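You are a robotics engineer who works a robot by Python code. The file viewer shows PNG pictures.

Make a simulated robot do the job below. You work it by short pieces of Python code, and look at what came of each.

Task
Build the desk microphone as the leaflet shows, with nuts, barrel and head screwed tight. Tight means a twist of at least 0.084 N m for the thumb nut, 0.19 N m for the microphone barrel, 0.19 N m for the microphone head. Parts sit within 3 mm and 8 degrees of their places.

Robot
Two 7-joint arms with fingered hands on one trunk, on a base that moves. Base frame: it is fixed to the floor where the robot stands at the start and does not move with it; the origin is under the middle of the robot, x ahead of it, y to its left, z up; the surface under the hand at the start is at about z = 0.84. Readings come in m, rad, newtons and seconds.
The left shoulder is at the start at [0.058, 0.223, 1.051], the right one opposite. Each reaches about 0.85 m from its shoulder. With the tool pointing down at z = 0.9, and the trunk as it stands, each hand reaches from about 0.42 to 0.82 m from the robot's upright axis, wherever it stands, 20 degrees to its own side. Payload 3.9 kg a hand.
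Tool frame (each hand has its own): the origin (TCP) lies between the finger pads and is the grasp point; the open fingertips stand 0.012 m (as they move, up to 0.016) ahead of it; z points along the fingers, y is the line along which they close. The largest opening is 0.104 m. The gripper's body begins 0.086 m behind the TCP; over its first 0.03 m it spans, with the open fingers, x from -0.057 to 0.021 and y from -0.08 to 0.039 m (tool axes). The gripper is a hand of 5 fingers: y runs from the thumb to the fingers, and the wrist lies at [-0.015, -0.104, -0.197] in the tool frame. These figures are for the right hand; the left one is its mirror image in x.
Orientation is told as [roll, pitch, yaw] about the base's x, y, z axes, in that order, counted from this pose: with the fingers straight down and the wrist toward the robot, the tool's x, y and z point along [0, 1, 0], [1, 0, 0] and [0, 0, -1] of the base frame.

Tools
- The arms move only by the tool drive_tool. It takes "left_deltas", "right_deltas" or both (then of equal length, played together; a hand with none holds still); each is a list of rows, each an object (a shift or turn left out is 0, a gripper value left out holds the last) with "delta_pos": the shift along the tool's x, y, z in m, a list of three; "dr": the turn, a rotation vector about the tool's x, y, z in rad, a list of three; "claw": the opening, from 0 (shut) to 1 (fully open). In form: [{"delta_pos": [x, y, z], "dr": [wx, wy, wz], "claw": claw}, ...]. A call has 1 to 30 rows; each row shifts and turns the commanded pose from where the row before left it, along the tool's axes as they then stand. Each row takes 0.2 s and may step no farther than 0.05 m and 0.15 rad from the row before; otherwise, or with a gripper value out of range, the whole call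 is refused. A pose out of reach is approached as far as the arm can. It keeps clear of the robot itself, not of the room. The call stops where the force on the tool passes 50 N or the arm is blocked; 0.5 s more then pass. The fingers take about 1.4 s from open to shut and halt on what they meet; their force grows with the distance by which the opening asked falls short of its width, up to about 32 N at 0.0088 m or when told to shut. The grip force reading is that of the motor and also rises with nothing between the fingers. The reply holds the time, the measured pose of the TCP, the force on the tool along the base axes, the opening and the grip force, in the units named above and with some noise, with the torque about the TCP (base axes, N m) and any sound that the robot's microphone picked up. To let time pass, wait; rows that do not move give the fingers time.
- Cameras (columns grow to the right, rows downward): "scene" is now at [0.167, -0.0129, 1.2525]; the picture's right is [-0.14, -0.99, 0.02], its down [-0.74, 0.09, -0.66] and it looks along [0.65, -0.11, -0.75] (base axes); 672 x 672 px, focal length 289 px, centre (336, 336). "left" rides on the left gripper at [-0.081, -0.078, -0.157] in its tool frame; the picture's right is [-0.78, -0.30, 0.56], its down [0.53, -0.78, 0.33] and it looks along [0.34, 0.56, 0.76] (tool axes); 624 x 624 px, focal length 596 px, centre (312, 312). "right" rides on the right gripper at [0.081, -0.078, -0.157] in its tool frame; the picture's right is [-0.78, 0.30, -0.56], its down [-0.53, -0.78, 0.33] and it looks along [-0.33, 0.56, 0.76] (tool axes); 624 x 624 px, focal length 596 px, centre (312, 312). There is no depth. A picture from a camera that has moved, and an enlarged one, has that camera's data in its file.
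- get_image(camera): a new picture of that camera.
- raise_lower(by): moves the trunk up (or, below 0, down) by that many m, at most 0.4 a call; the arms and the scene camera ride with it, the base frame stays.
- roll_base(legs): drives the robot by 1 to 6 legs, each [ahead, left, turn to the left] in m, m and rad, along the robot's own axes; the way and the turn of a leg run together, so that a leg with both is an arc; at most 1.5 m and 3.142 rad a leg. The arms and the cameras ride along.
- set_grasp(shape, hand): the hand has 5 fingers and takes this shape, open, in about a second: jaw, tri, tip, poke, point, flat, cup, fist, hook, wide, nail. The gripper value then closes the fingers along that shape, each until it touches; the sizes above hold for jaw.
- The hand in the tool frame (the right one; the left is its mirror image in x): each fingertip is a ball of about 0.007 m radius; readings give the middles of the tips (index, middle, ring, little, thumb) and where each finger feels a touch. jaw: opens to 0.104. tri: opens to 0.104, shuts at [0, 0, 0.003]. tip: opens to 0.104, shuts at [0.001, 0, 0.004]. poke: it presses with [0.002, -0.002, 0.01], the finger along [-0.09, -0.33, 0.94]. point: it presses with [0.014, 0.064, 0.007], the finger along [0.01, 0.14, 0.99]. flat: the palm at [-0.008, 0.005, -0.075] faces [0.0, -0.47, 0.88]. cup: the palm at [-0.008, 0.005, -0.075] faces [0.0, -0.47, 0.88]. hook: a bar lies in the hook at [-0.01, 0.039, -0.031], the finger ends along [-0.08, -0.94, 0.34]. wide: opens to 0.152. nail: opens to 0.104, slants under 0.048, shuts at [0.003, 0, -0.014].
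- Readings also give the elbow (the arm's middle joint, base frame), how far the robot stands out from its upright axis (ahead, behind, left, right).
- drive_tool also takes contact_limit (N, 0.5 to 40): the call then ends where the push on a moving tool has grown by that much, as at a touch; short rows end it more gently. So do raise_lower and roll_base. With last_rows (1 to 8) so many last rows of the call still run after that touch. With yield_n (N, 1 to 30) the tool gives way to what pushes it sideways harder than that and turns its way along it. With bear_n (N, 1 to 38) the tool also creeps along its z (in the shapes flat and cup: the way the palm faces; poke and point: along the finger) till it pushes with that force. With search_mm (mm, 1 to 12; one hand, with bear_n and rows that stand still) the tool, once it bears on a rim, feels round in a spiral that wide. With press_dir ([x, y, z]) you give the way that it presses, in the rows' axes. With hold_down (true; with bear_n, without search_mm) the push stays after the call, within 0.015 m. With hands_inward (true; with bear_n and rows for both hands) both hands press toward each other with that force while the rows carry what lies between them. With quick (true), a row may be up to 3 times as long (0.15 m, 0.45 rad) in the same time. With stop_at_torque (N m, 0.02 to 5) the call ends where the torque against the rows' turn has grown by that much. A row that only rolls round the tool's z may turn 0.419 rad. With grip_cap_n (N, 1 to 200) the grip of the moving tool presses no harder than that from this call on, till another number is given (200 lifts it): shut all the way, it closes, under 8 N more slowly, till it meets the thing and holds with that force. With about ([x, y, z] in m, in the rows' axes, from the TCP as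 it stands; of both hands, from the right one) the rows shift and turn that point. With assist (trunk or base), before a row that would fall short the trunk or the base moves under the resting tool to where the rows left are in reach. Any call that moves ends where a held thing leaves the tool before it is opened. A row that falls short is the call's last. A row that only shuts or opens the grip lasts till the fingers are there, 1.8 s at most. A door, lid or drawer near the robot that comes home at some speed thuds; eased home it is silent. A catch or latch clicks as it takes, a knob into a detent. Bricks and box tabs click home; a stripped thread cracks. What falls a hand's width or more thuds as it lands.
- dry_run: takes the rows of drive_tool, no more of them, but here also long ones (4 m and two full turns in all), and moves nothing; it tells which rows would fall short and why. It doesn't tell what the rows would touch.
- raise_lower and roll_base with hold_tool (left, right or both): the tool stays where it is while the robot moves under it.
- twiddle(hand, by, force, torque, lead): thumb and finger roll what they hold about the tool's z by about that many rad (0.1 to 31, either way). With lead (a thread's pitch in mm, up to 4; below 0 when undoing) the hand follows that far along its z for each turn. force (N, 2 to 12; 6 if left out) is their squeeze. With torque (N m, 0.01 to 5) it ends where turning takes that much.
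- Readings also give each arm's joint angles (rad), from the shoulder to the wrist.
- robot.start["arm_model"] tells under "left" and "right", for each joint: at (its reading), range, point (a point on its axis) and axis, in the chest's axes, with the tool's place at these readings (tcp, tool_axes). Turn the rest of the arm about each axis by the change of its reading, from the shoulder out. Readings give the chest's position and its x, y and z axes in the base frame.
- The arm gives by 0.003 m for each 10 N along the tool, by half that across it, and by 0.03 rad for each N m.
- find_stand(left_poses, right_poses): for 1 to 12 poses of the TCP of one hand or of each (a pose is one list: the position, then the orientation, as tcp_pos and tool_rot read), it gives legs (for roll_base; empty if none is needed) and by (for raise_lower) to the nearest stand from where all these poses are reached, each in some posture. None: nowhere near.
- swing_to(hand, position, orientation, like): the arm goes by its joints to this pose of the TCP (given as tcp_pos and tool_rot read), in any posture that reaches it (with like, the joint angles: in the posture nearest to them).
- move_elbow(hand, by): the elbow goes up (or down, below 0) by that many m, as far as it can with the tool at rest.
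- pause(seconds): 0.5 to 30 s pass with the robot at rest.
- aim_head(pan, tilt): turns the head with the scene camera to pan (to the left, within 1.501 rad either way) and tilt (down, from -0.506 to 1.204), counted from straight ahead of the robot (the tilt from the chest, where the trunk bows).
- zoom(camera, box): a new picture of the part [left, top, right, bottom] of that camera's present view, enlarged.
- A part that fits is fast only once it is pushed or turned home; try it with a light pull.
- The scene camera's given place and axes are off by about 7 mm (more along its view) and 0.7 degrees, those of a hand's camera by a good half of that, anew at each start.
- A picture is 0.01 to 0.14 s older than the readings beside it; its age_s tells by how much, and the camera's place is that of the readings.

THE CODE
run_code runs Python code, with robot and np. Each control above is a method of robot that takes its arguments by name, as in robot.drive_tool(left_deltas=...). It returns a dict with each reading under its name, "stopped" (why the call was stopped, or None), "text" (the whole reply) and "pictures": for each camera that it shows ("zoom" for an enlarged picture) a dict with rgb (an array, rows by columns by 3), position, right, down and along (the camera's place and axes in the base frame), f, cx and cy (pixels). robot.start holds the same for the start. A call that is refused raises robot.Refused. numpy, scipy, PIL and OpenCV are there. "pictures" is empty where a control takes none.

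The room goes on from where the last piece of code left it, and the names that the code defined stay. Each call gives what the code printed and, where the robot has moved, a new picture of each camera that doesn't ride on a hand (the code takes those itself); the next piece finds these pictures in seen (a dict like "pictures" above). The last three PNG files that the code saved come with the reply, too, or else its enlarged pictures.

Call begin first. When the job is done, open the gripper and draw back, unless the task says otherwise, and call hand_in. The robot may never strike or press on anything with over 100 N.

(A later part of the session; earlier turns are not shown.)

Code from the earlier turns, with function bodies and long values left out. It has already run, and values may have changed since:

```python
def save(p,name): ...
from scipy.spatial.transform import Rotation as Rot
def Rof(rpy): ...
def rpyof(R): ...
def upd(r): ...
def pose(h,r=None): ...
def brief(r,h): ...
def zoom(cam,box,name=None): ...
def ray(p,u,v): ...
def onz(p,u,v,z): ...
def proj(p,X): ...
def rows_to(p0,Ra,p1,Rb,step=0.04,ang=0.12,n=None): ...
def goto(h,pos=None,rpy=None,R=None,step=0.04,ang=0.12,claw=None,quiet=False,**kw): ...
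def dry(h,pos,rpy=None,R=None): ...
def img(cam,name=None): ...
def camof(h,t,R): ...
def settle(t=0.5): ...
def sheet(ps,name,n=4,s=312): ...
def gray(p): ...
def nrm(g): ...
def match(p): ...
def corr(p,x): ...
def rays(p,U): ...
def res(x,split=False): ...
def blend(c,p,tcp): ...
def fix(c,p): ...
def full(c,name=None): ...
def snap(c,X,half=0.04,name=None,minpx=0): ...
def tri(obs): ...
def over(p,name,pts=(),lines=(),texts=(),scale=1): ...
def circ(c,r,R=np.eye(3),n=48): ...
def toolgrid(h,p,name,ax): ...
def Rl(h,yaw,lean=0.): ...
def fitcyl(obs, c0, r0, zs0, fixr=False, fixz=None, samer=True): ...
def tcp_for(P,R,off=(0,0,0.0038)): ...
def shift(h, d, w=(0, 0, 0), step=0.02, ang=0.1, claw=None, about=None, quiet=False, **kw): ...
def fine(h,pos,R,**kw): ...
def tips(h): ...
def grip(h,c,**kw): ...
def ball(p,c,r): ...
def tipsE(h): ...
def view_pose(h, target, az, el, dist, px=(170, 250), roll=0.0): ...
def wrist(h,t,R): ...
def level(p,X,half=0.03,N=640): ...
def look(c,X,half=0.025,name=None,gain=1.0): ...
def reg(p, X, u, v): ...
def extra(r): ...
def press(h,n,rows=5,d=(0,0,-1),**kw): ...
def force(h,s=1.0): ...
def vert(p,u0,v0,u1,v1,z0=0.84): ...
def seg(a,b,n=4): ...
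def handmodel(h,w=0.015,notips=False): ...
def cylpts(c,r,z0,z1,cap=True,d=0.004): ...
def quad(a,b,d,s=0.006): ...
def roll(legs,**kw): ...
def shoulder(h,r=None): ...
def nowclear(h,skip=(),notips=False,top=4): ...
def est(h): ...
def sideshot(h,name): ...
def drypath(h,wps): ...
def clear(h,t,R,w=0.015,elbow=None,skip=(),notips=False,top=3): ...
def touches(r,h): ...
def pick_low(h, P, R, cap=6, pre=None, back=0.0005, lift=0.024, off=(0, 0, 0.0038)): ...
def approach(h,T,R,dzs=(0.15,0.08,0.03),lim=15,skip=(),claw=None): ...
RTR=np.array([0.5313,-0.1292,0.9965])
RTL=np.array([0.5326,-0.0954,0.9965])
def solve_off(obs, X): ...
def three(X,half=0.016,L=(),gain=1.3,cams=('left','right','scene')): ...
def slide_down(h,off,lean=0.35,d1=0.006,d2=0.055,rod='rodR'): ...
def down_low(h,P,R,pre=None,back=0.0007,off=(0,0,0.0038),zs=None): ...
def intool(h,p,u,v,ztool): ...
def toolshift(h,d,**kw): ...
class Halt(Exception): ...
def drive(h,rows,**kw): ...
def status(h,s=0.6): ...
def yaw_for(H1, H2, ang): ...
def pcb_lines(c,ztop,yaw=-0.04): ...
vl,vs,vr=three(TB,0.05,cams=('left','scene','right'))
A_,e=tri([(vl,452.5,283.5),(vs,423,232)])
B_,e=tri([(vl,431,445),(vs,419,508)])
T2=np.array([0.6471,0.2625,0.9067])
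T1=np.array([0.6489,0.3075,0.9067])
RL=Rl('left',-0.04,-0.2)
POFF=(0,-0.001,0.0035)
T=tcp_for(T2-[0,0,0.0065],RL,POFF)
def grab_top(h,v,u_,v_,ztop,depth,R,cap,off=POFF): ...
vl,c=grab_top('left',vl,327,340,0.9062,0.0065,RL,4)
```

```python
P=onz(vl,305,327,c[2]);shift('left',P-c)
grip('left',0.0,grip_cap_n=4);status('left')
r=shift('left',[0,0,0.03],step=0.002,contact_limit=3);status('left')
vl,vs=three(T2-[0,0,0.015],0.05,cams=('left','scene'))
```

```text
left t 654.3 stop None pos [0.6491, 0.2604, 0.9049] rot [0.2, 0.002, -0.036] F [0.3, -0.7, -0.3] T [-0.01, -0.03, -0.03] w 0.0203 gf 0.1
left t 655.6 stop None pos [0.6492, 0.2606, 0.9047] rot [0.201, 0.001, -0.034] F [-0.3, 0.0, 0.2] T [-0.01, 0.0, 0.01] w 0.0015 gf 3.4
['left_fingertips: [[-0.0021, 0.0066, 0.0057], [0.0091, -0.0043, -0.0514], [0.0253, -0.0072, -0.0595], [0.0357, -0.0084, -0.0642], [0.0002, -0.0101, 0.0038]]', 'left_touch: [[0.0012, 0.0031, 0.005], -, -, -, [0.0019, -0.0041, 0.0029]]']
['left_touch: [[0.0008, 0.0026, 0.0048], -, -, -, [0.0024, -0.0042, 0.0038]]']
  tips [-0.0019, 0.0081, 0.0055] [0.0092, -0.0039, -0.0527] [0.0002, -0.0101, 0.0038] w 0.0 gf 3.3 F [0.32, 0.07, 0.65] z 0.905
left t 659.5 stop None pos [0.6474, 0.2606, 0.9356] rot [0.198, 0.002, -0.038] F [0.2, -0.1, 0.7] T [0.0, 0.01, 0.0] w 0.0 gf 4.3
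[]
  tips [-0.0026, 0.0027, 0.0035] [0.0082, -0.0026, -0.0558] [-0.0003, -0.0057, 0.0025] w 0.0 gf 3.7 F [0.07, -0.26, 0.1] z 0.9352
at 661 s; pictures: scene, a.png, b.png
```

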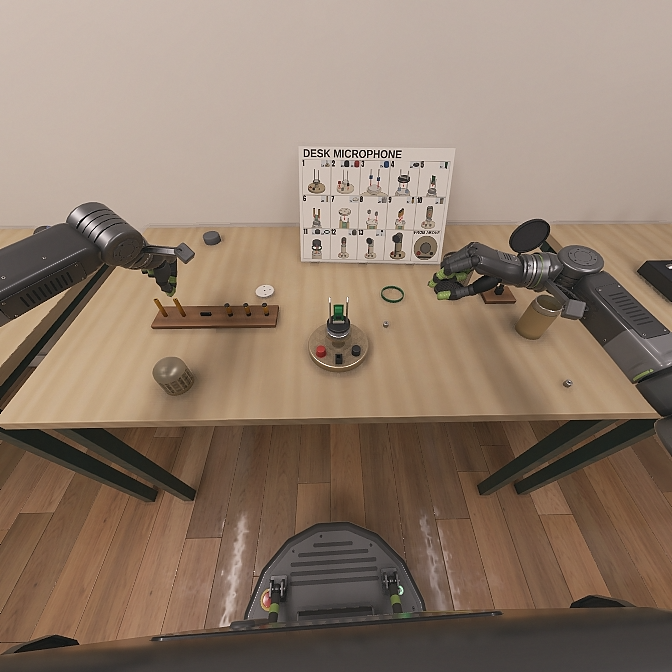

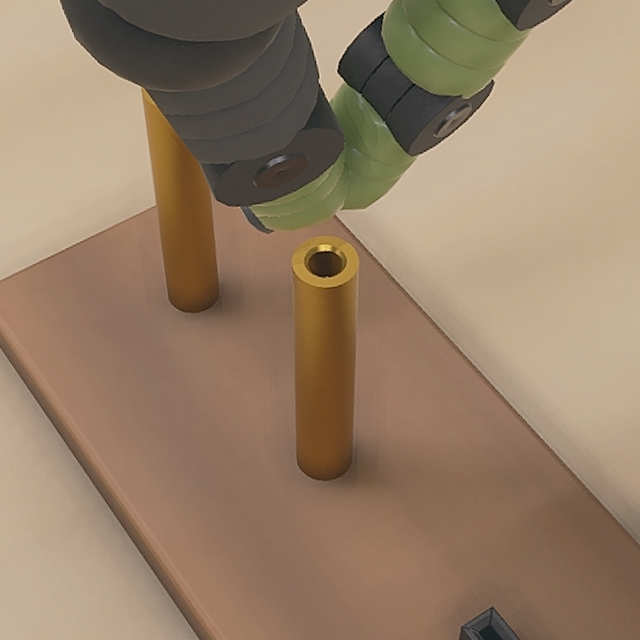

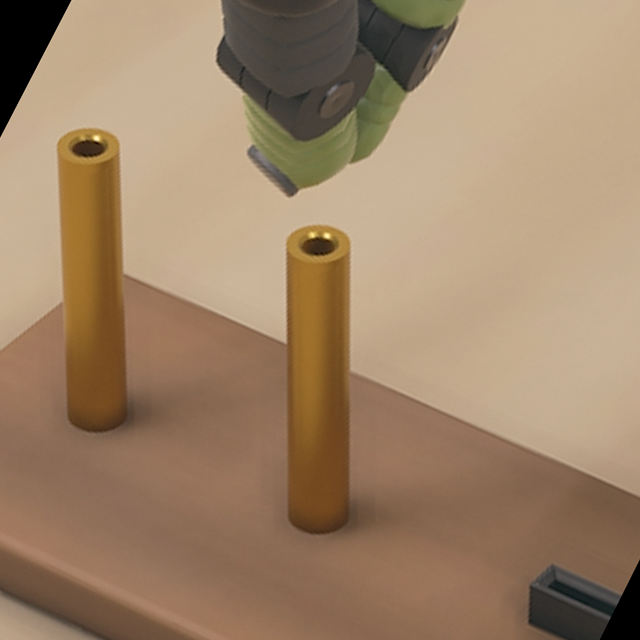

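```python
POFF=(-0.002,-0.0007,0.0035)
grip('left',0.2)
shift('left',[0,0,-0.01]);settle()
vl=look('left',T2,0.02,gain=1.2);over(vl,'a.png',lines=[circ(T2,0.005)])
```

```text
left t 661.9 stop None pos [0.6475, 0.2607, 0.9352] rot [0.199, 0.002, -0.034] F [-0.8, -0.1, -0.4] T [0.01, 0.02, 0.02] w 0.022 gf 0.1
['left_fingertips: [[0.0003, 0.0171, 0.0037], [0.008, -0.0047, -0.0477], [0.0245, -0.0065, -0.0556], [0.0354, -0.007, -0.0617], [-0.0002, -0.0181, 0.003]]']
left t 662.5 stop None pos [0.6479, 0.2604, 0.924] rot [0.2, 0.0, -0.037] F [0.7, 0.5, -0.9] T [-0.03, -0.01, 0.04] w 0.022 gf 0.1
at 663 s; pictures: scene, a.png
```

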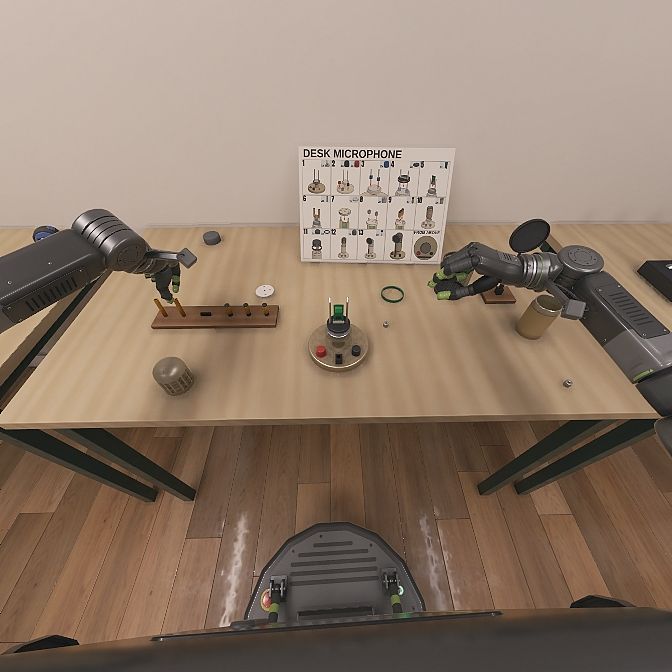

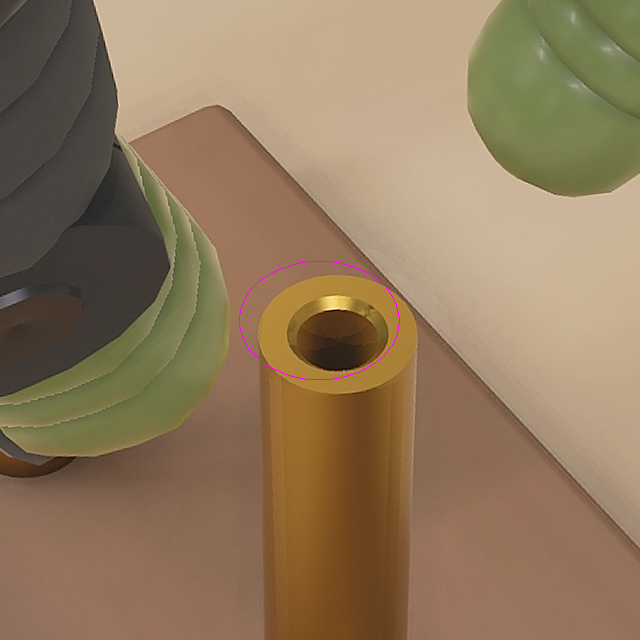

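```python
vl,c=grab_top('left',vl,338,334,0.9066,0.007,RL,4,off=POFF)
over(vl,'a.png',lines=[circ(c,0.005)]+[ball(vl,q,0.007) for q in tipsE('left')])
vs=look('scene',c-[0,0,0.007],0.025,'b.png')
```

```text
left t 664.3 stop None pos [0.6479, 0.2623, 0.9035] rot [0.199, 0.002, -0.035] F [0.4, -0.4, 0.5] T [-0.02, -0.01, 0.0] w 0.022 gf 0.2
at 665 s; pictures: scene, a.png, b.png
```

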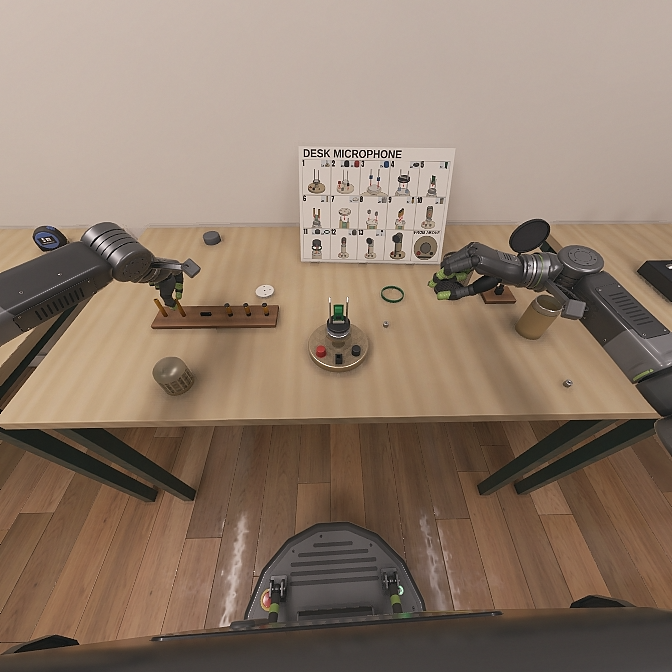

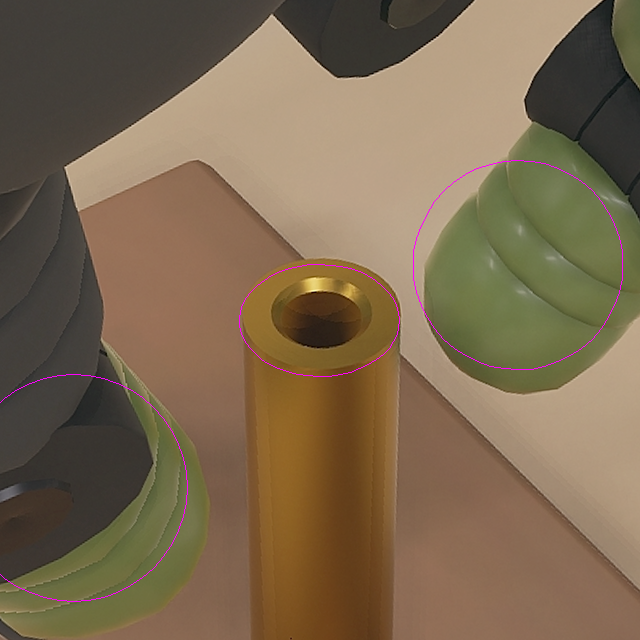

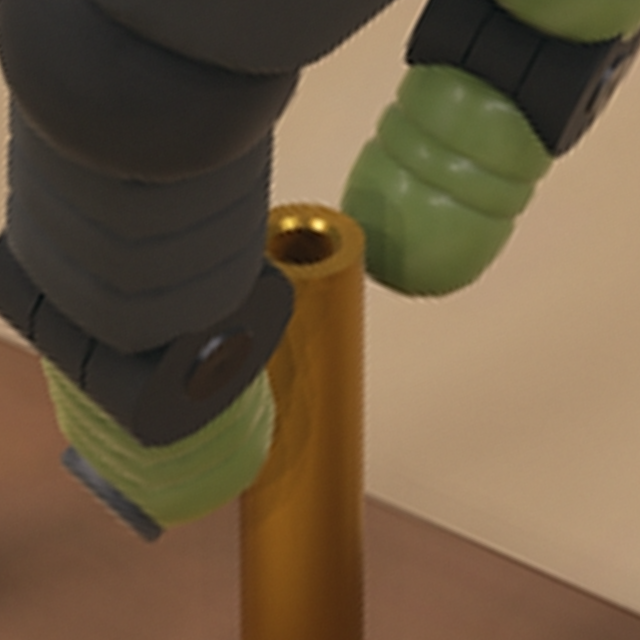

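```python
grip('left',0.0,grip_cap_n=3.5);status('left');status('left',1.0)
```

```text
left t 666.4 stop None pos [0.6478, 0.2621, 0.904] rot [0.198, 0.002, -0.04] F [0.0, -0.1, 1.0] T [-0.02, -0.01, 0.01] w 0.0052 gf 3.3
['left_fingertips: [[-0.0009, 0.009, 0.0043], [0.0079, -0.0031, -0.0526], [0.0251, -0.0072, -0.0587], [0.0361, -0.0069, -0.0649], [-0.0001, -0.012, 0.0033]]', 'left_touch: [[0.0001, 0.004, 0.0047], -, -, -, [0.0021, -0.0051, 0.0025]]']
['left_touch: [[0.0006, 0.0041, 0.0044], -, -, -, [0.0021, -0.006, 0.0027]]']
  tips [-0.0007, 0.0086, 0.0043] [0.008, -0.0036, -0.0531] [-0.0001, -0.012, 0.0033] w 0.004 gf 2.6 F [0.33, 0.23, 0.37] z 0.904
['left_touch: [[0.001, 0.0041, 0.0045], -, -, -, [0.0013, -0.0066, 0.0025]]']
  tips [-0.0007, 0.0086, 0.0043] [0.008, -0.0036, -0.0531] [-0.0001, -0.012, 0.0033] w 0.004 gf 3.3 F [0.24, -0.03, 0.98] z 0.9039
at 668 s; pictures: scene
```

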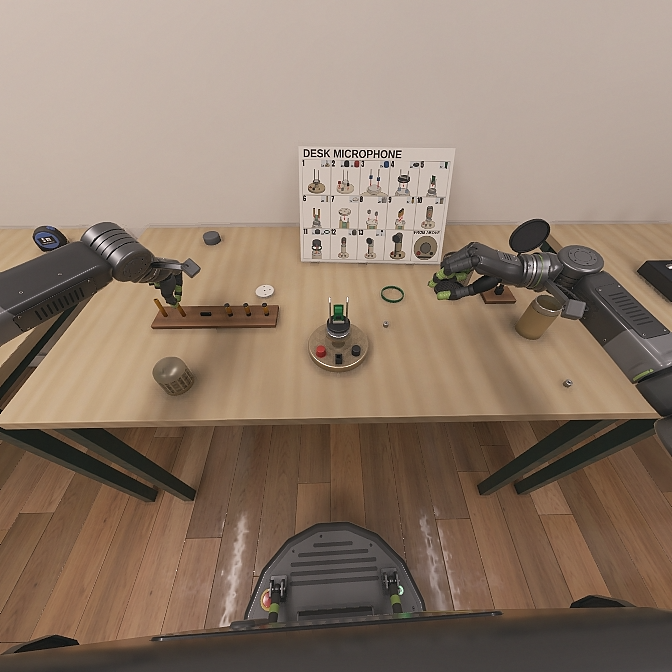

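```python
vl0=look('left',c,0.02,'a.png',gain=1.2)
shift('left',[0,0,0.005],step=0.001);status('left',1.5)
vl=look('left',c+[0,0,0.005],0.02,'b.png',gain=1.2)
vs=look('scene',c-[0,0,0.02],0.04,'c.png')
```

```text
left t 669.2 stop None pos [0.6485, 0.2622, 0.9087] rot [0.199, 0.002, -0.037] F [-0.6, 1.1, 0.0] T [0.03, -0.03, -0.02] w 0.0039 gf 2.7
['left_touch: [[0.0015, 0.0029, 0.0058], -, -, -, [0.0022, -0.0059, 0.0026]]']
  tips [-0.0009, 0.0084, 0.0039] [0.008, -0.0036, -0.0531] [-0.0001, -0.012, 0.0033] w 0.0039 gf 2.8 F [0.1, -0.17, -0.27] z 0.9088
at 671 s; pictures: scene, a.png, b.png, c.png
```

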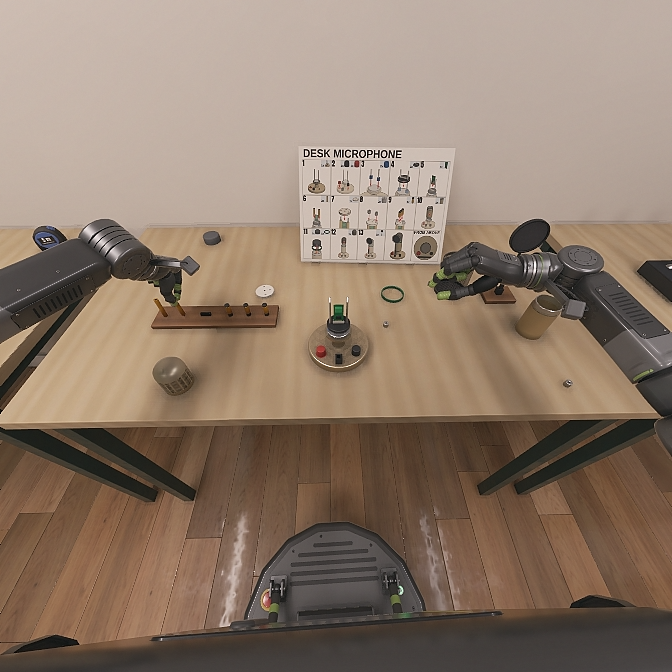

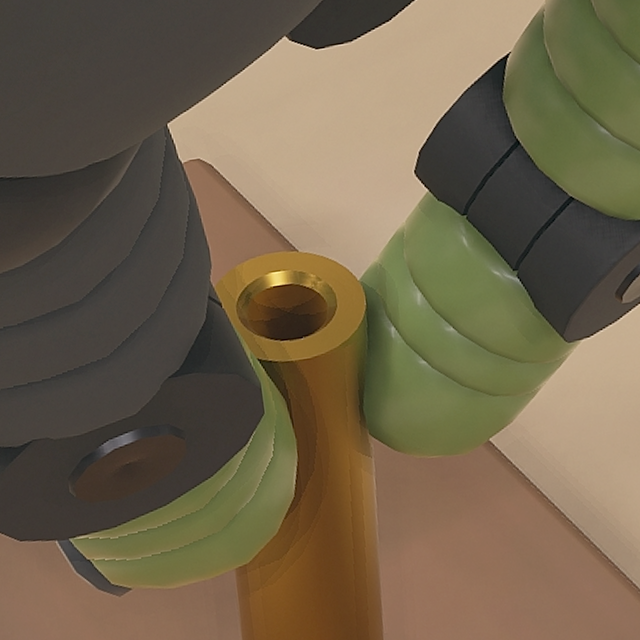

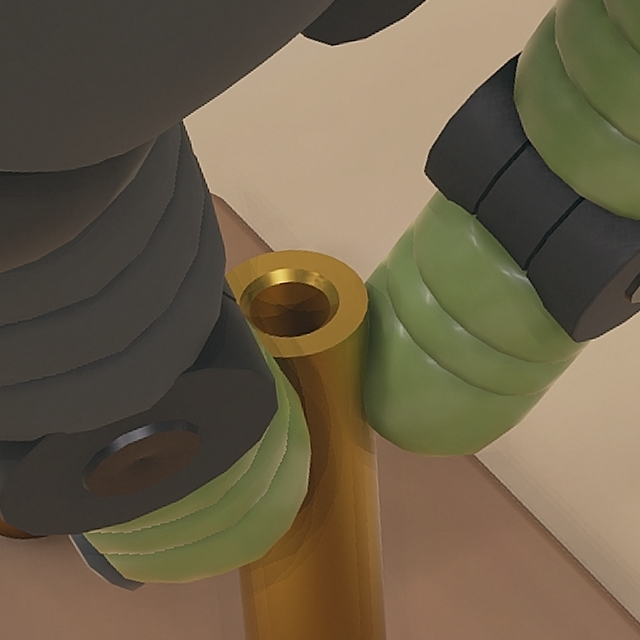

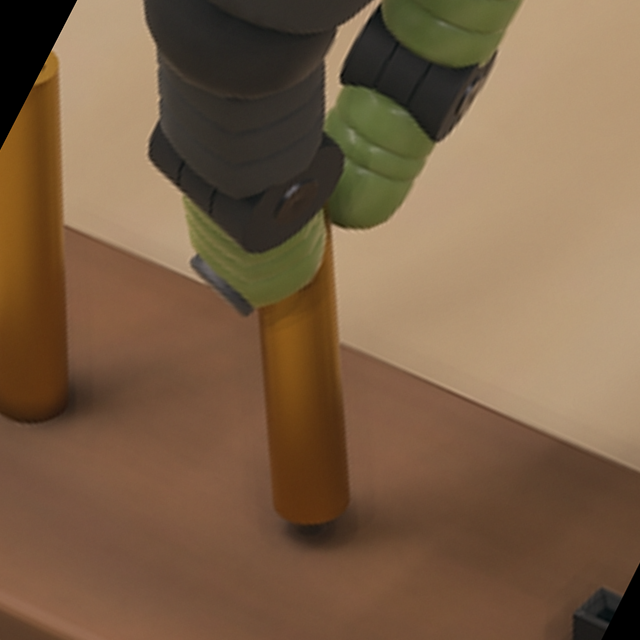

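```python
shift('left',[0,0,-0.0055],step=0.001)
grip('left',0.2)
for nm,(u,v),P in [('t2',(363,188),T2),('t1',(293,137),T1)]:
    o,d=ray(vr,u,v);s=((P[:2]-o[:2])@d[:2])/(d[:2]@d[:2]);print(nm,o+s*d)
t,R=view_pose('right',T2,1.75,0.15,0.62);print(t,clear('right',t,R),dry('right',t,R=R)[:200])
t,R=view_pose('right',T2,0.95,0.15,0.55);print(t,clear('right',t,R),dry('right',t,R=R)[:200])
```

```text
left t 672.7 stop None pos [0.6487, 0.2618, 0.9042] rot [0.199, 0.002, -0.035] F [0.1, -0.4, 2.1] T [0.0, 0.02, -0.04] w 0.0036 gf 2.9
left t 674.3 stop None pos [0.6483, 0.2623, 0.9023] rot [0.199, 0.002, -0.035] F [-0.1, -0.9, 0.0] T [0.01, -0.01, -0.02] w 0.0206 gf 0.2
['left_fingertips: [[-0.0007, 0.0178, 0.0039], [0.0096, -0.0043, -0.0471], [0.0253, -0.0054, -0.0554], [0.0367, -0.0078, -0.063], [-0.0004, -0.0188, 0.0031]]']
t2 [0.6495 0.2618 0.9047]
t1 [0.6515 0.3067 0.9049]
[ 0.789  -0.1559  0.9518] [(6, 'leaflet'), (54, 'cup'), (132, 'pop')] right hand would fall short: row 1 (row 1: the arm is stretched; short by 0.187 m and 0.297 rad; no clear posture reaches the last pose from here; it does with the base 0.2 m ahead and 0.0 to the left
[ 0.4861 -0.0745  0.9414] [(8, 'rodL'), (9, 'pcb'), (10, 'rodR')] every row is in reach
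right fingertips at the last pose, as now bent (base frame): [[0.493, -0.062, 0.952], [0.475, -0.112, 0.97], [0.484, -0.128, 0.973], [0.492, -0.138, 0.976], [0.481, -0.085, 0.925
at 674 s; pictures: scene
```

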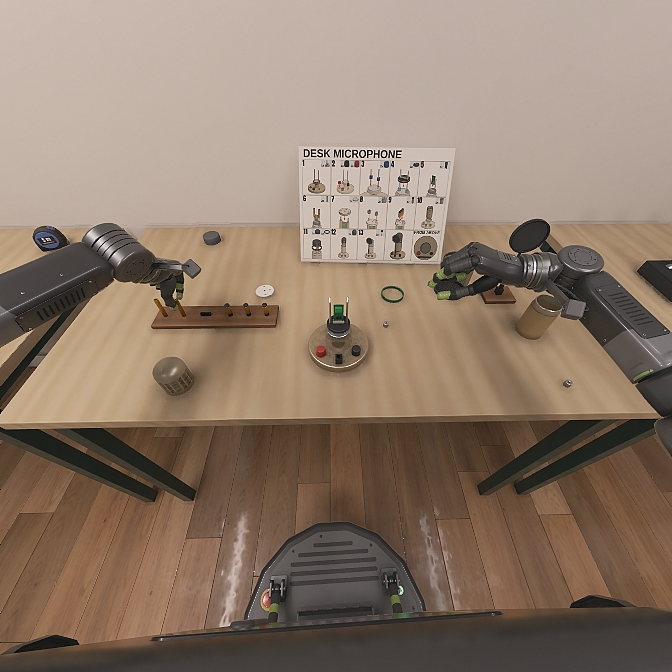

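```python
ZTB=0.9047
settle();t,Ra=est('left');c=t+Ra@np.array(POFF);c[2]=ZTB
vl=look('left',c,0.02,gain=1.2);over(vl,'a.png',lines=[circ(c,0.005)]);print(t)
```

```text
[0.6486 0.2617 0.9024]
at 675 s; pictures: scene, a.png
```

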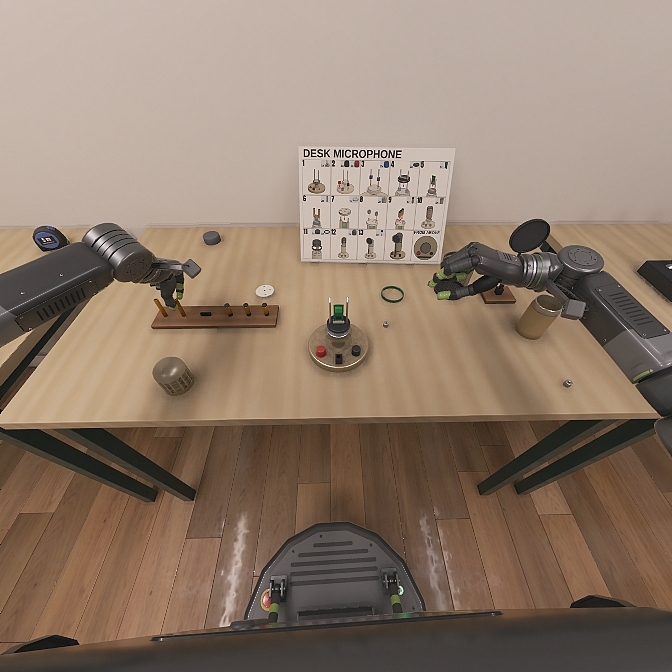

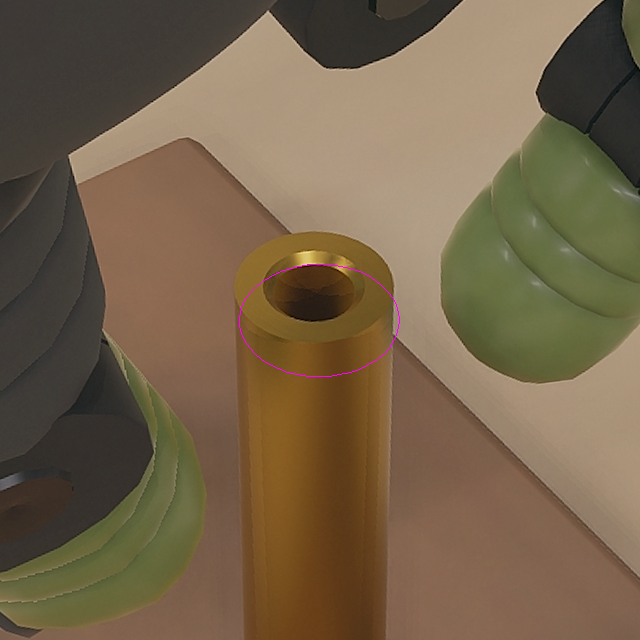

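```python
P=onz(vl,314.5,286,ZTB);print(P-c)
shift('left',(P-c)*[1,1,0]+[0,0,-0.001],step=0.002)
settle();t,Ra=est('left');c=t+Ra@np.array(POFF);c[2]=ZTB
vl=look('left',c,0.02,gain=1.2);over(vl,'a.png',lines=[circ(c,0.005)]);print(t)
grip('left',0.0,grip_cap_n=3.5);status('left');status('left',1.0)
vl=look('left',c,0.02,gain=1.2);over(vl,'b.png',lines=[circ(c,0.005)])
```

```text
[0.0016 0.0027 0.    ]
left t 675.4 stop None pos [0.6506, 0.2652, 0.9013] rot [0.199, 0.002, -0.035] F [-0.7, 0.0, 0.0] T [0.01, 0.01, 0.01] w 0.0207 gf 0.0
[0.6503 0.2653 0.9008]
left t 677.3 stop None pos [0.6506, 0.2654, 0.9017] rot [0.199, 0.002, -0.035] F [0.1, 1.0, 0.3] T [0.01, 0.01, -0.03] w 0.0019 gf 3.0
['left_fingertips: [[-0.0006, 0.0079, 0.005], [0.0087, -0.0036, -0.0508], [0.0251, -0.0067, -0.0585], [0.036, -0.0078, -0.0651], [0.0002, -0.0122, 0.0022]]', 'left_touch: [[-0.0027, 0.0034, 0.0053], -, -, -, [-0.0037, -0.0056, 0.0024]]']
['left_touch: [[-0.0029, 0.002, 0.0037], -, -, -, [-0.0029, -0.0065, 0.0023]]']
  tips [-0.0022, 0.0068, 0.0042] [0.0095, -0.0031, -0.0542] [-0.0001, -0.0133, 0.0039] w 0.0031 gf 3.3 F [0.37, 0.43, 0.49] z 0.9015
['left_touch: [[-0.0031, 0.002, 0.0036], -, -, -, [-0.0024, -0.0065, 0.0022]]']
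  tips [-0.0022, 0.0068, 0.0042] [0.0095, -0.0031, -0.0542] [-0.0001, -0.0133, 0.0039] w 0.0031 gf 3.9 F [0.61, 0.04, 0.15] z 0.9015
at 679 s; pictures: scene, a.png, b.png
```

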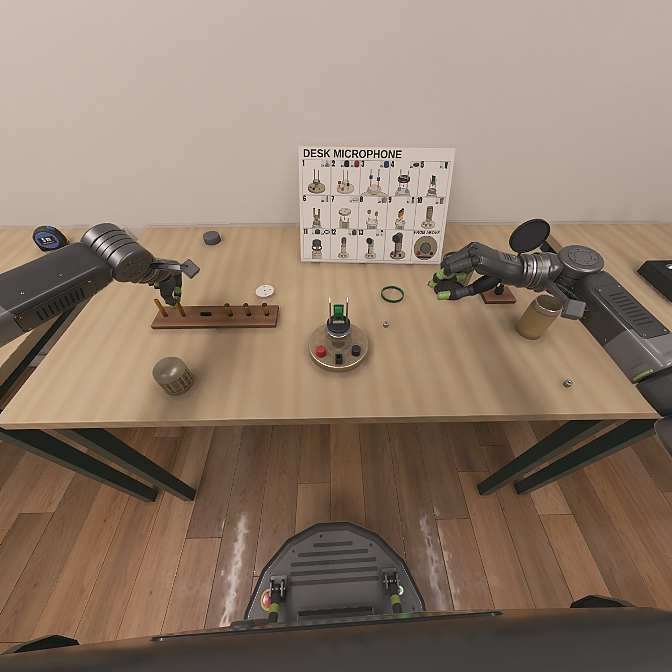

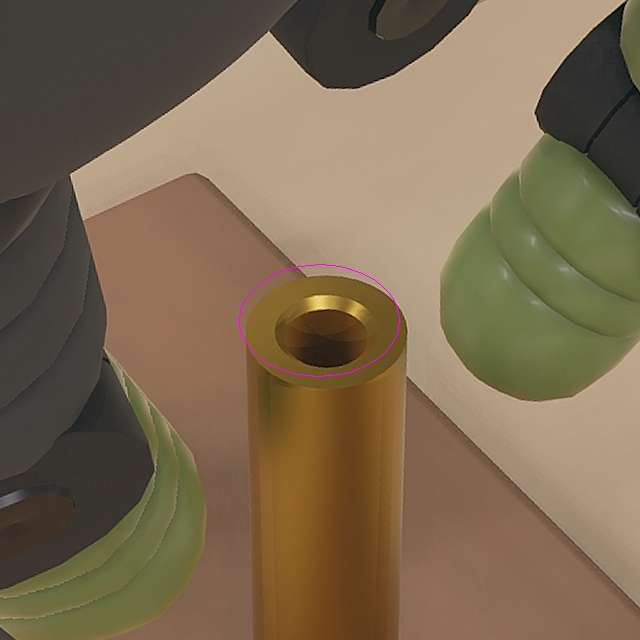

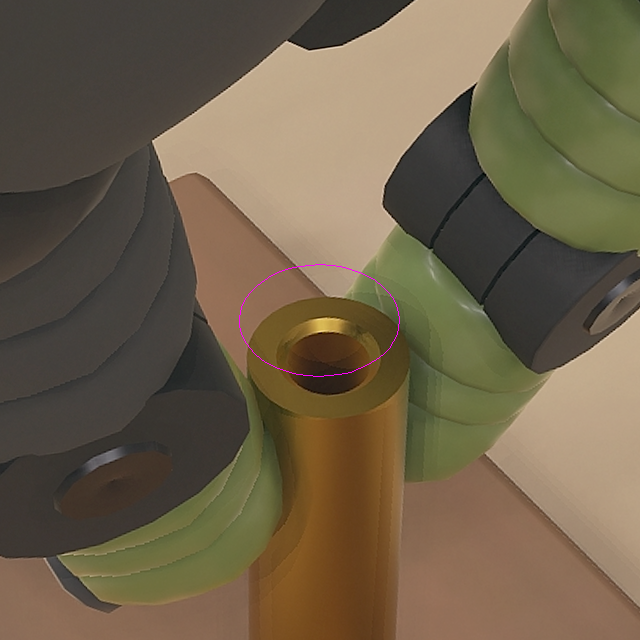

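```python
grip('left',0.2)
toolshift('left',[-0.0013,-0.0003,0])
settle();t,Ra=est('left');c=t+Ra@np.array(POFF);c[2]=ZTB
vl=look('left',c,0.02,gain=1.2);over(vl,'a.png',lines=[circ(c,0.005)]);print(t)
grip('left',0.0,grip_cap_n=3.5);status('left');status('left',1.0)
vl=look('left',c,0.02,gain=1.2);over(vl,'b.png',lines=[circ(c,0.005)])
```

```text
left t 680.4 stop None pos [0.6506, 0.2654, 0.9014] rot [0.199, 0.002, -0.035] F [-1.2, -0.4, -0.2] T [-0.03, -0.03, -0.01] w 0.0212 gf 0.2
['left_fingertips: [[-0.0012, 0.0178, 0.0038], [0.0078, -0.0036, -0.0482], [0.0253, -0.0071, -0.0556], [0.0366, -0.0079, -0.0626], [-0.0003, -0.0183, 0.0032]]']
left t 680.9 stop None pos [0.649, 0.2643, 0.9] rot [0.199, 0.002, -0.035] F [-0.2, 0.2, 0.5] T [-0.02, -0.02, 0.02] w 0.0212 gf 0.0
[0.6491 0.2636 0.9001]
left t 682.9 stop None pos [0.649, 0.2641, 0.8997] rot [0.199, 0.002, -0.035] F [-0.2, -0.1, 0.6] T [-0.03, -0.01, 0.02] w 0.0056 gf 4.3
['left_fingertips: [[-0.0009, 0.0095, 0.0034], [0.0074, -0.0037, -0.0528], [0.0254, -0.0071, -0.06], [0.036, -0.0085, -0.0661], [0.0002, -0.0112, 0.0027]]', 'left_touch: [[-0.0018, 0.003, 0.0038], -, -, -, [0.0007, -0.0056, 0.0026]]']
['left_touch: [[-0.0023, 0.0041, 0.0038], -, -, -, [0.0007, -0.0051, 0.0027]]']
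  tips [-0.0009, 0.0095, 0.0034] [0.0077, -0.0043, -0.0532] [0.0002, -0.0112, 0.0027] w 0.0043 gf 3.3 F [0.11, 0.12, 0.05] z 0.8999
['left_touch: [[-0.0023, 0.0052, 0.0038], -, -, -, [-0.0022, -0.0055, 0.003]]']
  tips [-0.0009, 0.0095, 0.0034] [0.0074, -0.0038, -0.0534] [-0.0011, -0.0111, 0.0032] w 0.0056 gf 3.3 F [-0.19, 0.16, -0.3] z 0.8999
at 685 s; pictures: scene, a.png, b.png
```

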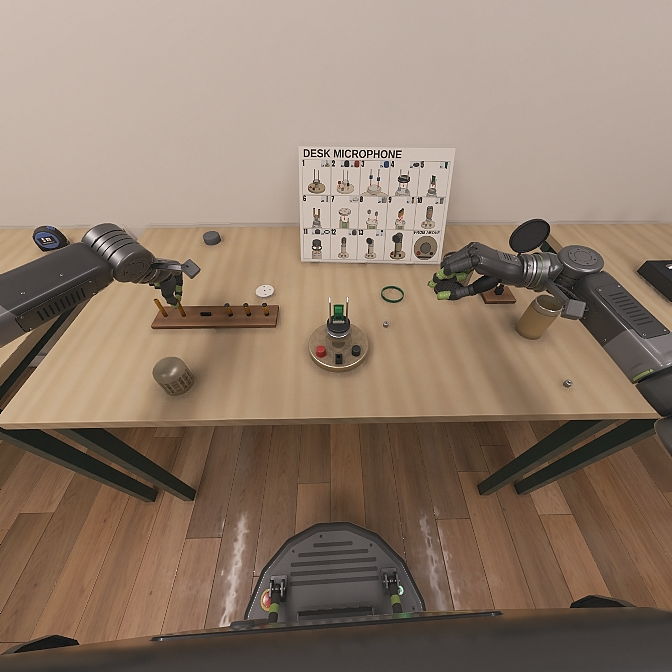

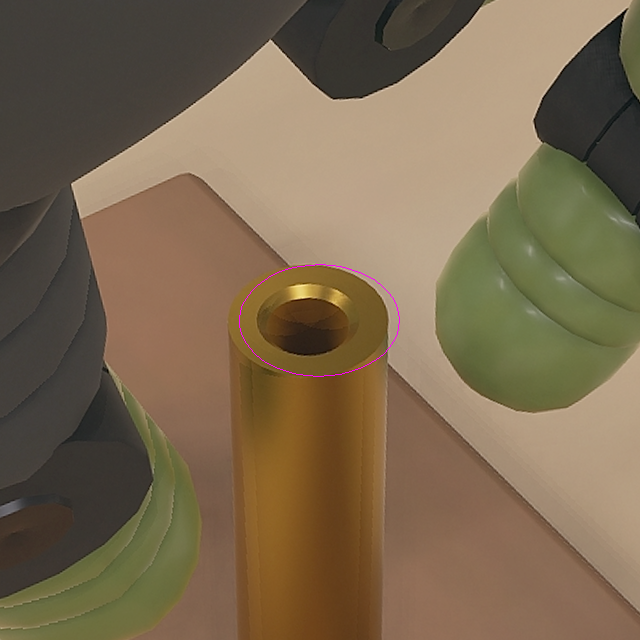

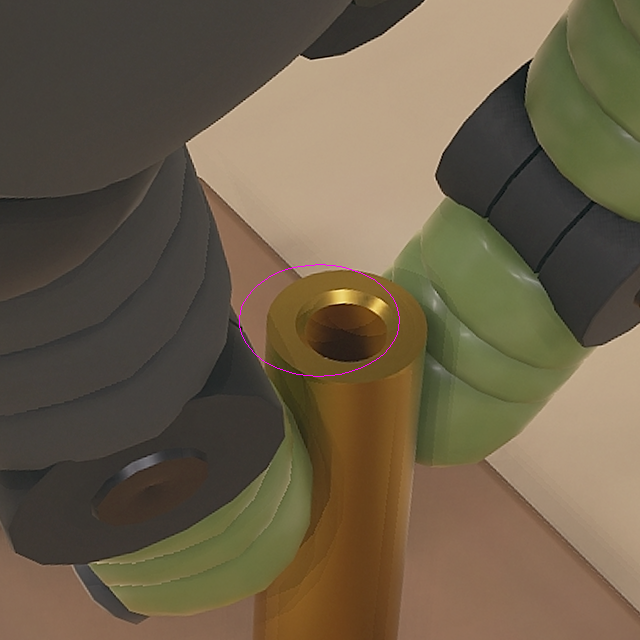

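```python
grip('left',0.2)
shift('left',[0,0,0.05],step=0.01)
upd(robot.set_grasp(shape='tri',hand='left'))
RL=Rl('left',-0.35,0);TOFF=(-0.001,-0.0005,0.0035)
T2=np.array([0.6487,0.2638,ZTB]);T1=np.array([0.6505,0.3088,ZTB])
grip('left',0.22)
goto('left',tcp_for(T2+[0,0,0.014],RL,TOFF),R=RL,step=0.015)
settle();vl=look('left',T2,0.025,gain=1.2);over(vl,'a.png',lines=[circ(T2,0.005)])
```

```text
left t 686.2 stop None pos [0.6489, 0.2642, 0.8998] rot [0.199, 0.002, -0.035] F [-0.1, -0.1, 0.8] T [0.0, -0.05, -0.01] w 0.0183 gf 0.1
['left_fingertips: [[0.0008, 0.0169, 0.0036], [0.0086, -0.0038, -0.049], [0.0243, -0.0081, -0.0557], [0.0361, -0.0083, -0.0624], [-0.0015, -0.0181, 0.0031]]']
left t 687.6 stop None pos [0.6491, 0.2634, 0.9512] rot [0.198, -0.004, -0.038] F [0.1, 0.0, 0.4] T [0.01, 0.01, 0.0] w 0.0183 gf 0.1
left t 690.5 stop None pos [0.6492, 0.2633, 0.9512] rot [0.198, -0.004, -0.038] F [-0.4, 0.2, -0.4] T [-0.01, -0.02, 0.0] w 0.0252 gf 0.1
['left_fingertips: [[-0.0089, 0.0186, 0.0045], [0.0094, 0.0187, 0.0032], [0.0254, -0.0066, -0.0562], [0.0361, -0.0083, -0.0624], [-0.0001, -0.0188, 0.0033]]']
left t 691.9 stop None pos [0.65, 0.2648, 0.9217] rot [-0.001, -0.005, -0.355] F [-0.6, -0.1, 0.5] T [-0.02, 0.0, 0.02] w 0.0243 gf 0.2
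at 692 s; pictures: scene, a.png
```

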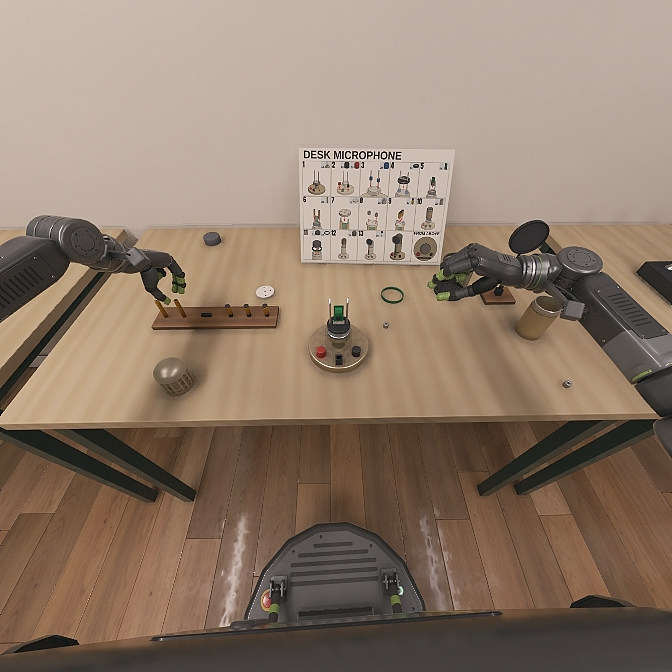

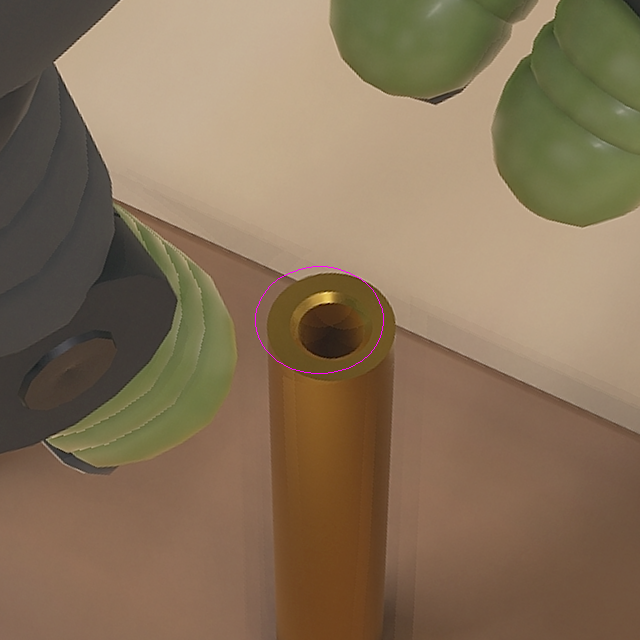

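```python
TOFF=(-0.001,0.001,0.0035)
vl,c=grab_top('left',vl,331,326.5,ZTB,0.006,RL,4,off=TOFF)
over(vl,'a.png',lines=[circ(c,0.005)])
grip('left',0.0,grip_cap_n=3.5);status('left');status('left',1.5);status('left',1.5)
vl=look('left',c,0.025,gain=1.2);over(vl,'b.png',lines=[circ(c,0.005)])
```

```text
left t 694.4 stop None pos [0.6459, 0.2646, 0.9025] rot [0.0, 0.008, -0.351] F [0.2, -0.2, -0.6] T [0.0, 0.02, 0.03] w 0.0243 gf 0.2
left t 696.5 stop None pos [0.6459, 0.2647, 0.9027] rot [0.0, 0.008, -0.351] F [0.2, -0.1, -0.3] T [0.0, 0.0, -0.01] w 0.0013 gf 3.6
['left_fingertips: [[-0.0083, 0.0076, 0.005], [0.0095, 0.0045, 0.0042], [0.0244, -0.0075, -0.0577], [0.0372, -0.0083, -0.0642], [-0.0001, -0.0098, 0.0031]]', 'left_touch: [[-0.0041, 0.0053, 0.0048], [0.0029, 0.0032, 0.0035], -, -, [-0.0004, -0.0048, 0.0023]]']
['left_touch: [[-0.004, 0.0036, 0.0041], [0.003, 0.0023, 0.0038], -, -, [-0.001, -0.0044, 0.003]]']
  tips [-0.0098, 0.0081, 0.0045] [0.0091, 0.0031, 0.0045] [-0.0001, -0.0098, 0.0031] w 0.0 gf 3.2 F [0.3, 0.02, 0.48] z 0.9027
['left_touch: [[-0.004, 0.0037, 0.0042], [0.002, 0.0015, 0.0044], -, -, [-0.0011, -0.0049, 0.0031]]']
  tips [-0.0098, 0.0081, 0.0045] [0.0091, 0.0031, 0.0045] [-0.0001, -0.0098, 0.0031] w 0.0 gf 4.1 F [0.21, 0.01, 0.39] z 0.9027
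['left_touch: [[-0.0045, 0.0049, 0.0038], [0.0029, 0.0008, 0.004], -, -, [-0.0012, -0.0037, 0.0033]]']
  tips [-0.0098, 0.0081, 0.0045] [0.0091, 0.0031, 0.0045] [-0.0001, -0.0098, 0.0031] w 0.0 gf 3.2 F [0.13, -0.18, 0.37] z 0.9027
at 700 s; pictures: scene, a.png, b.png
```

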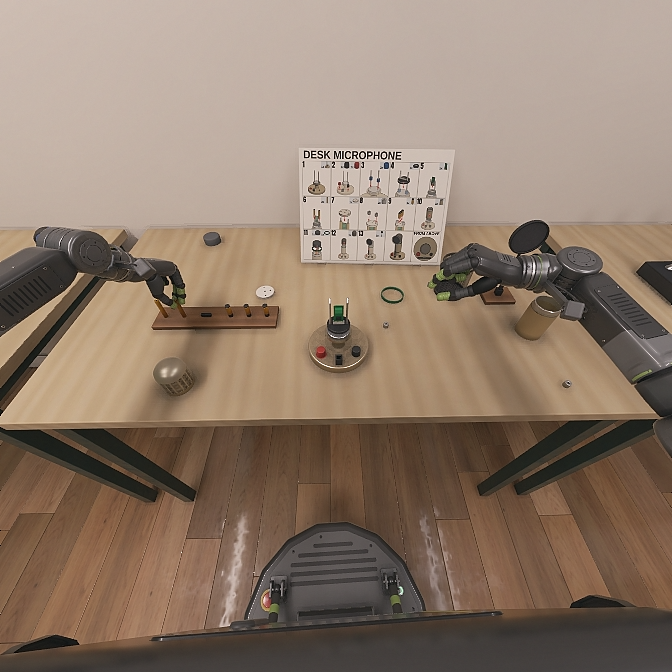

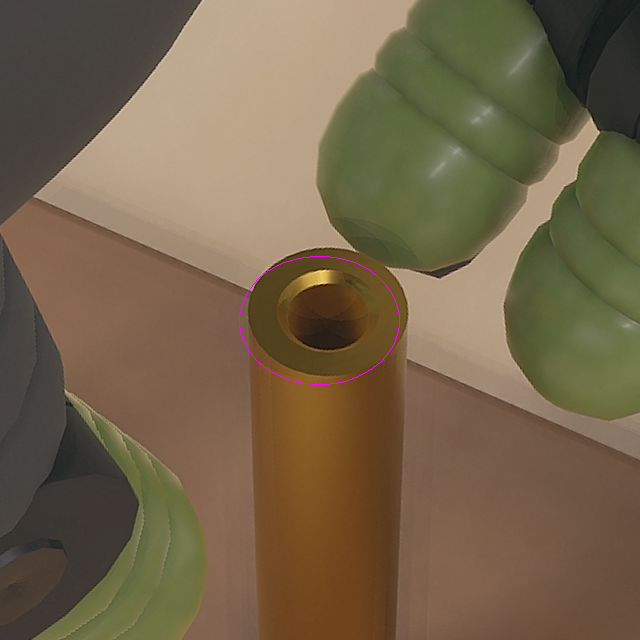

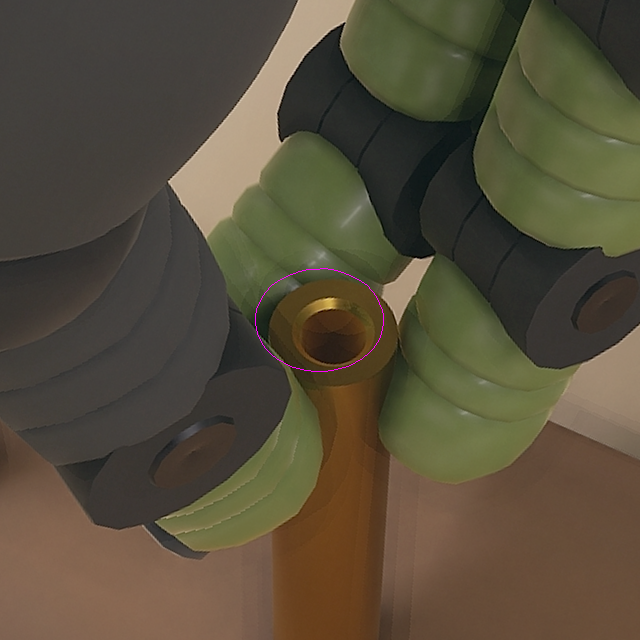

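```python
r=shift('left',[0,0,0.010],step=0.002,contact_limit=3);status('left',1.0)
r=shift('left',[0,0,0.014],step=0.002,contact_limit=3);status('left',2.0);status('left',2.0)
vl,vs=three(T2-[0,0,0.015],0.05,cams=('left','scene'))
```

```text
left t 701.4 stop None pos [0.6462, 0.2639, 0.9126] rot [0.0, 0.008, -0.351] F [-0.5, 0.9, -0.4] T [0.0, -0.01, -0.02] w 0.0 gf 3.3
['left_touch: [[-0.0038, 0.0041, 0.0044], [0.0029, 0.0025, 0.0041], -, -, [-0.0005, -0.0044, 0.0036]]']
  tips [-0.0098, 0.0081, 0.0045] [0.0091, 0.0031, 0.0045] [-0.0001, -0.0098, 0.0031] w 0.0 gf 3.9 F [0.39, 0.0, -0.26] z 0.9126
left t 704.2 stop None pos [0.6467, 0.2642, 0.9263] rot [0.0, 0.008, -0.351] F [0.7, 0.4, -0.4] T [0.0, -0.01, 0.0] w 0.0 gf 3.3
['left_touch: [[-0.0041, 0.0038, 0.0037], [0.0025, 0.0029, 0.0042], -, -, [-0.0006, -0.0037, 0.0026]]']
  tips [-0.0098, 0.0081, 0.0045] [0.0091, 0.0031, 0.0045] [-0.0001, -0.0098, 0.0031] w 0.0 gf 3.5 F [0.07, -0.14, -0.17] z 0.926
['left_touch: [[-0.0039, 0.0043, 0.0041], [0.0032, 0.0029, 0.0046], -, -, [-0.001, -0.0037, 0.0021]]']
  tips [-0.0098, 0.0081, 0.0045] [0.0091, 0.0031, 0.0045] [-0.0001, -0.0098, 0.0031] w 0.0 gf 3.5 F [0.05, 0.03, -0.18] z 0.926
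at 709 s; pictures: scene, a.png, b.png
```

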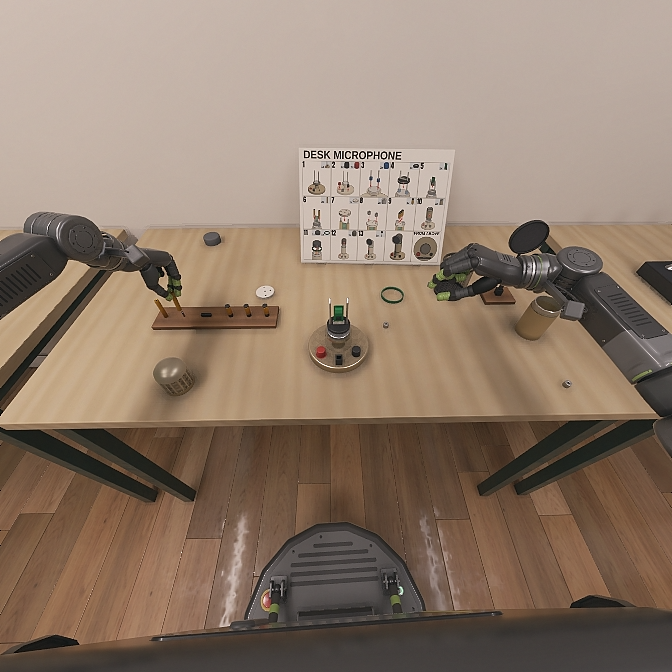

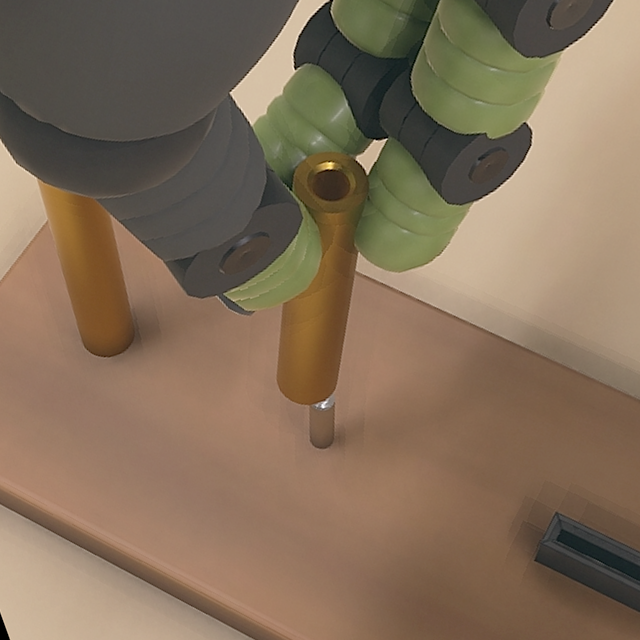

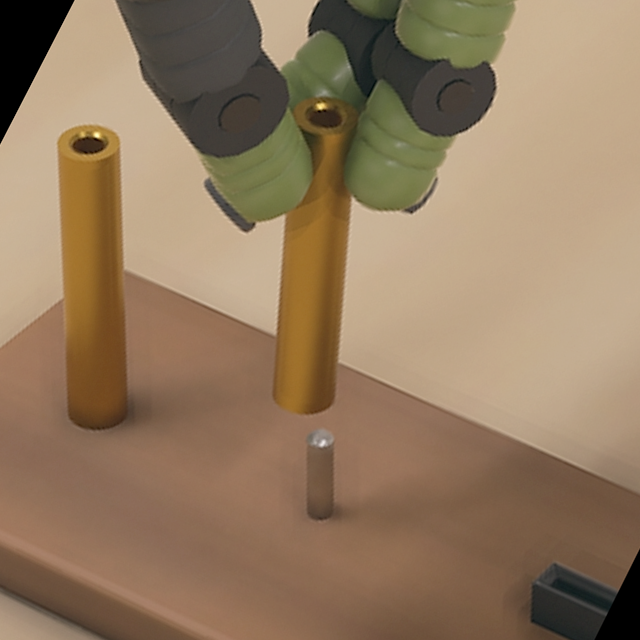

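```python
shift('left',[0,0,0.15],step=0.02)
RL=Rl('left',-0.5,0)
T=tcp_for(RTR+[0,0,0.048+0.012],RL,TOFF)
goto('left',[T[0],T[1],1.08],R=RL,step=0.025);status('left')
goto('left',T,R=RL,step=0.01)
X=RTR+[0,0,0.03]
vl,vr,vs=three(X,0.045)
```

```text
left t 710.9 stop None pos [0.6481, 0.2618, 1.0756] rot [0.0, 0.008, -0.351] F [-0.3, -0.3, -0.3] T [0.0, 0.0, -0.02] w 0.0 gf 3.4
left t 715.4 stop None pos [0.5295, -0.1265, 1.0811] rot [0.003, -0.006, -0.499] F [-0.1, -0.3, -0.2] T [0.0, 0.01, -0.01] w 0.0 gf 3.3
['left_touch: [[-0.0048, 0.004, 0.0046], [0.0029, 0.0026, 0.0041], -, -, [-0.0012, -0.0044, 0.0031]]']
  tips [-0.0098, 0.0081, 0.0045] [0.0091, 0.0031, 0.0045] [-0.0001, -0.0098, 0.0031] w 0.0 gf 3.3 F [-0.15, -0.17, -0.44] z 1.0809
left t 717.0 stop None pos [0.5295, -0.1273, 1.0593] rot [0.0, 0.001, -0.499] F [0.3, -0.2, 0.3] T [-0.02, 0.01, -0.02] w 0.0 gf 3.0
at 718 s; pictures: scene, a.png, b.png, c.png
```

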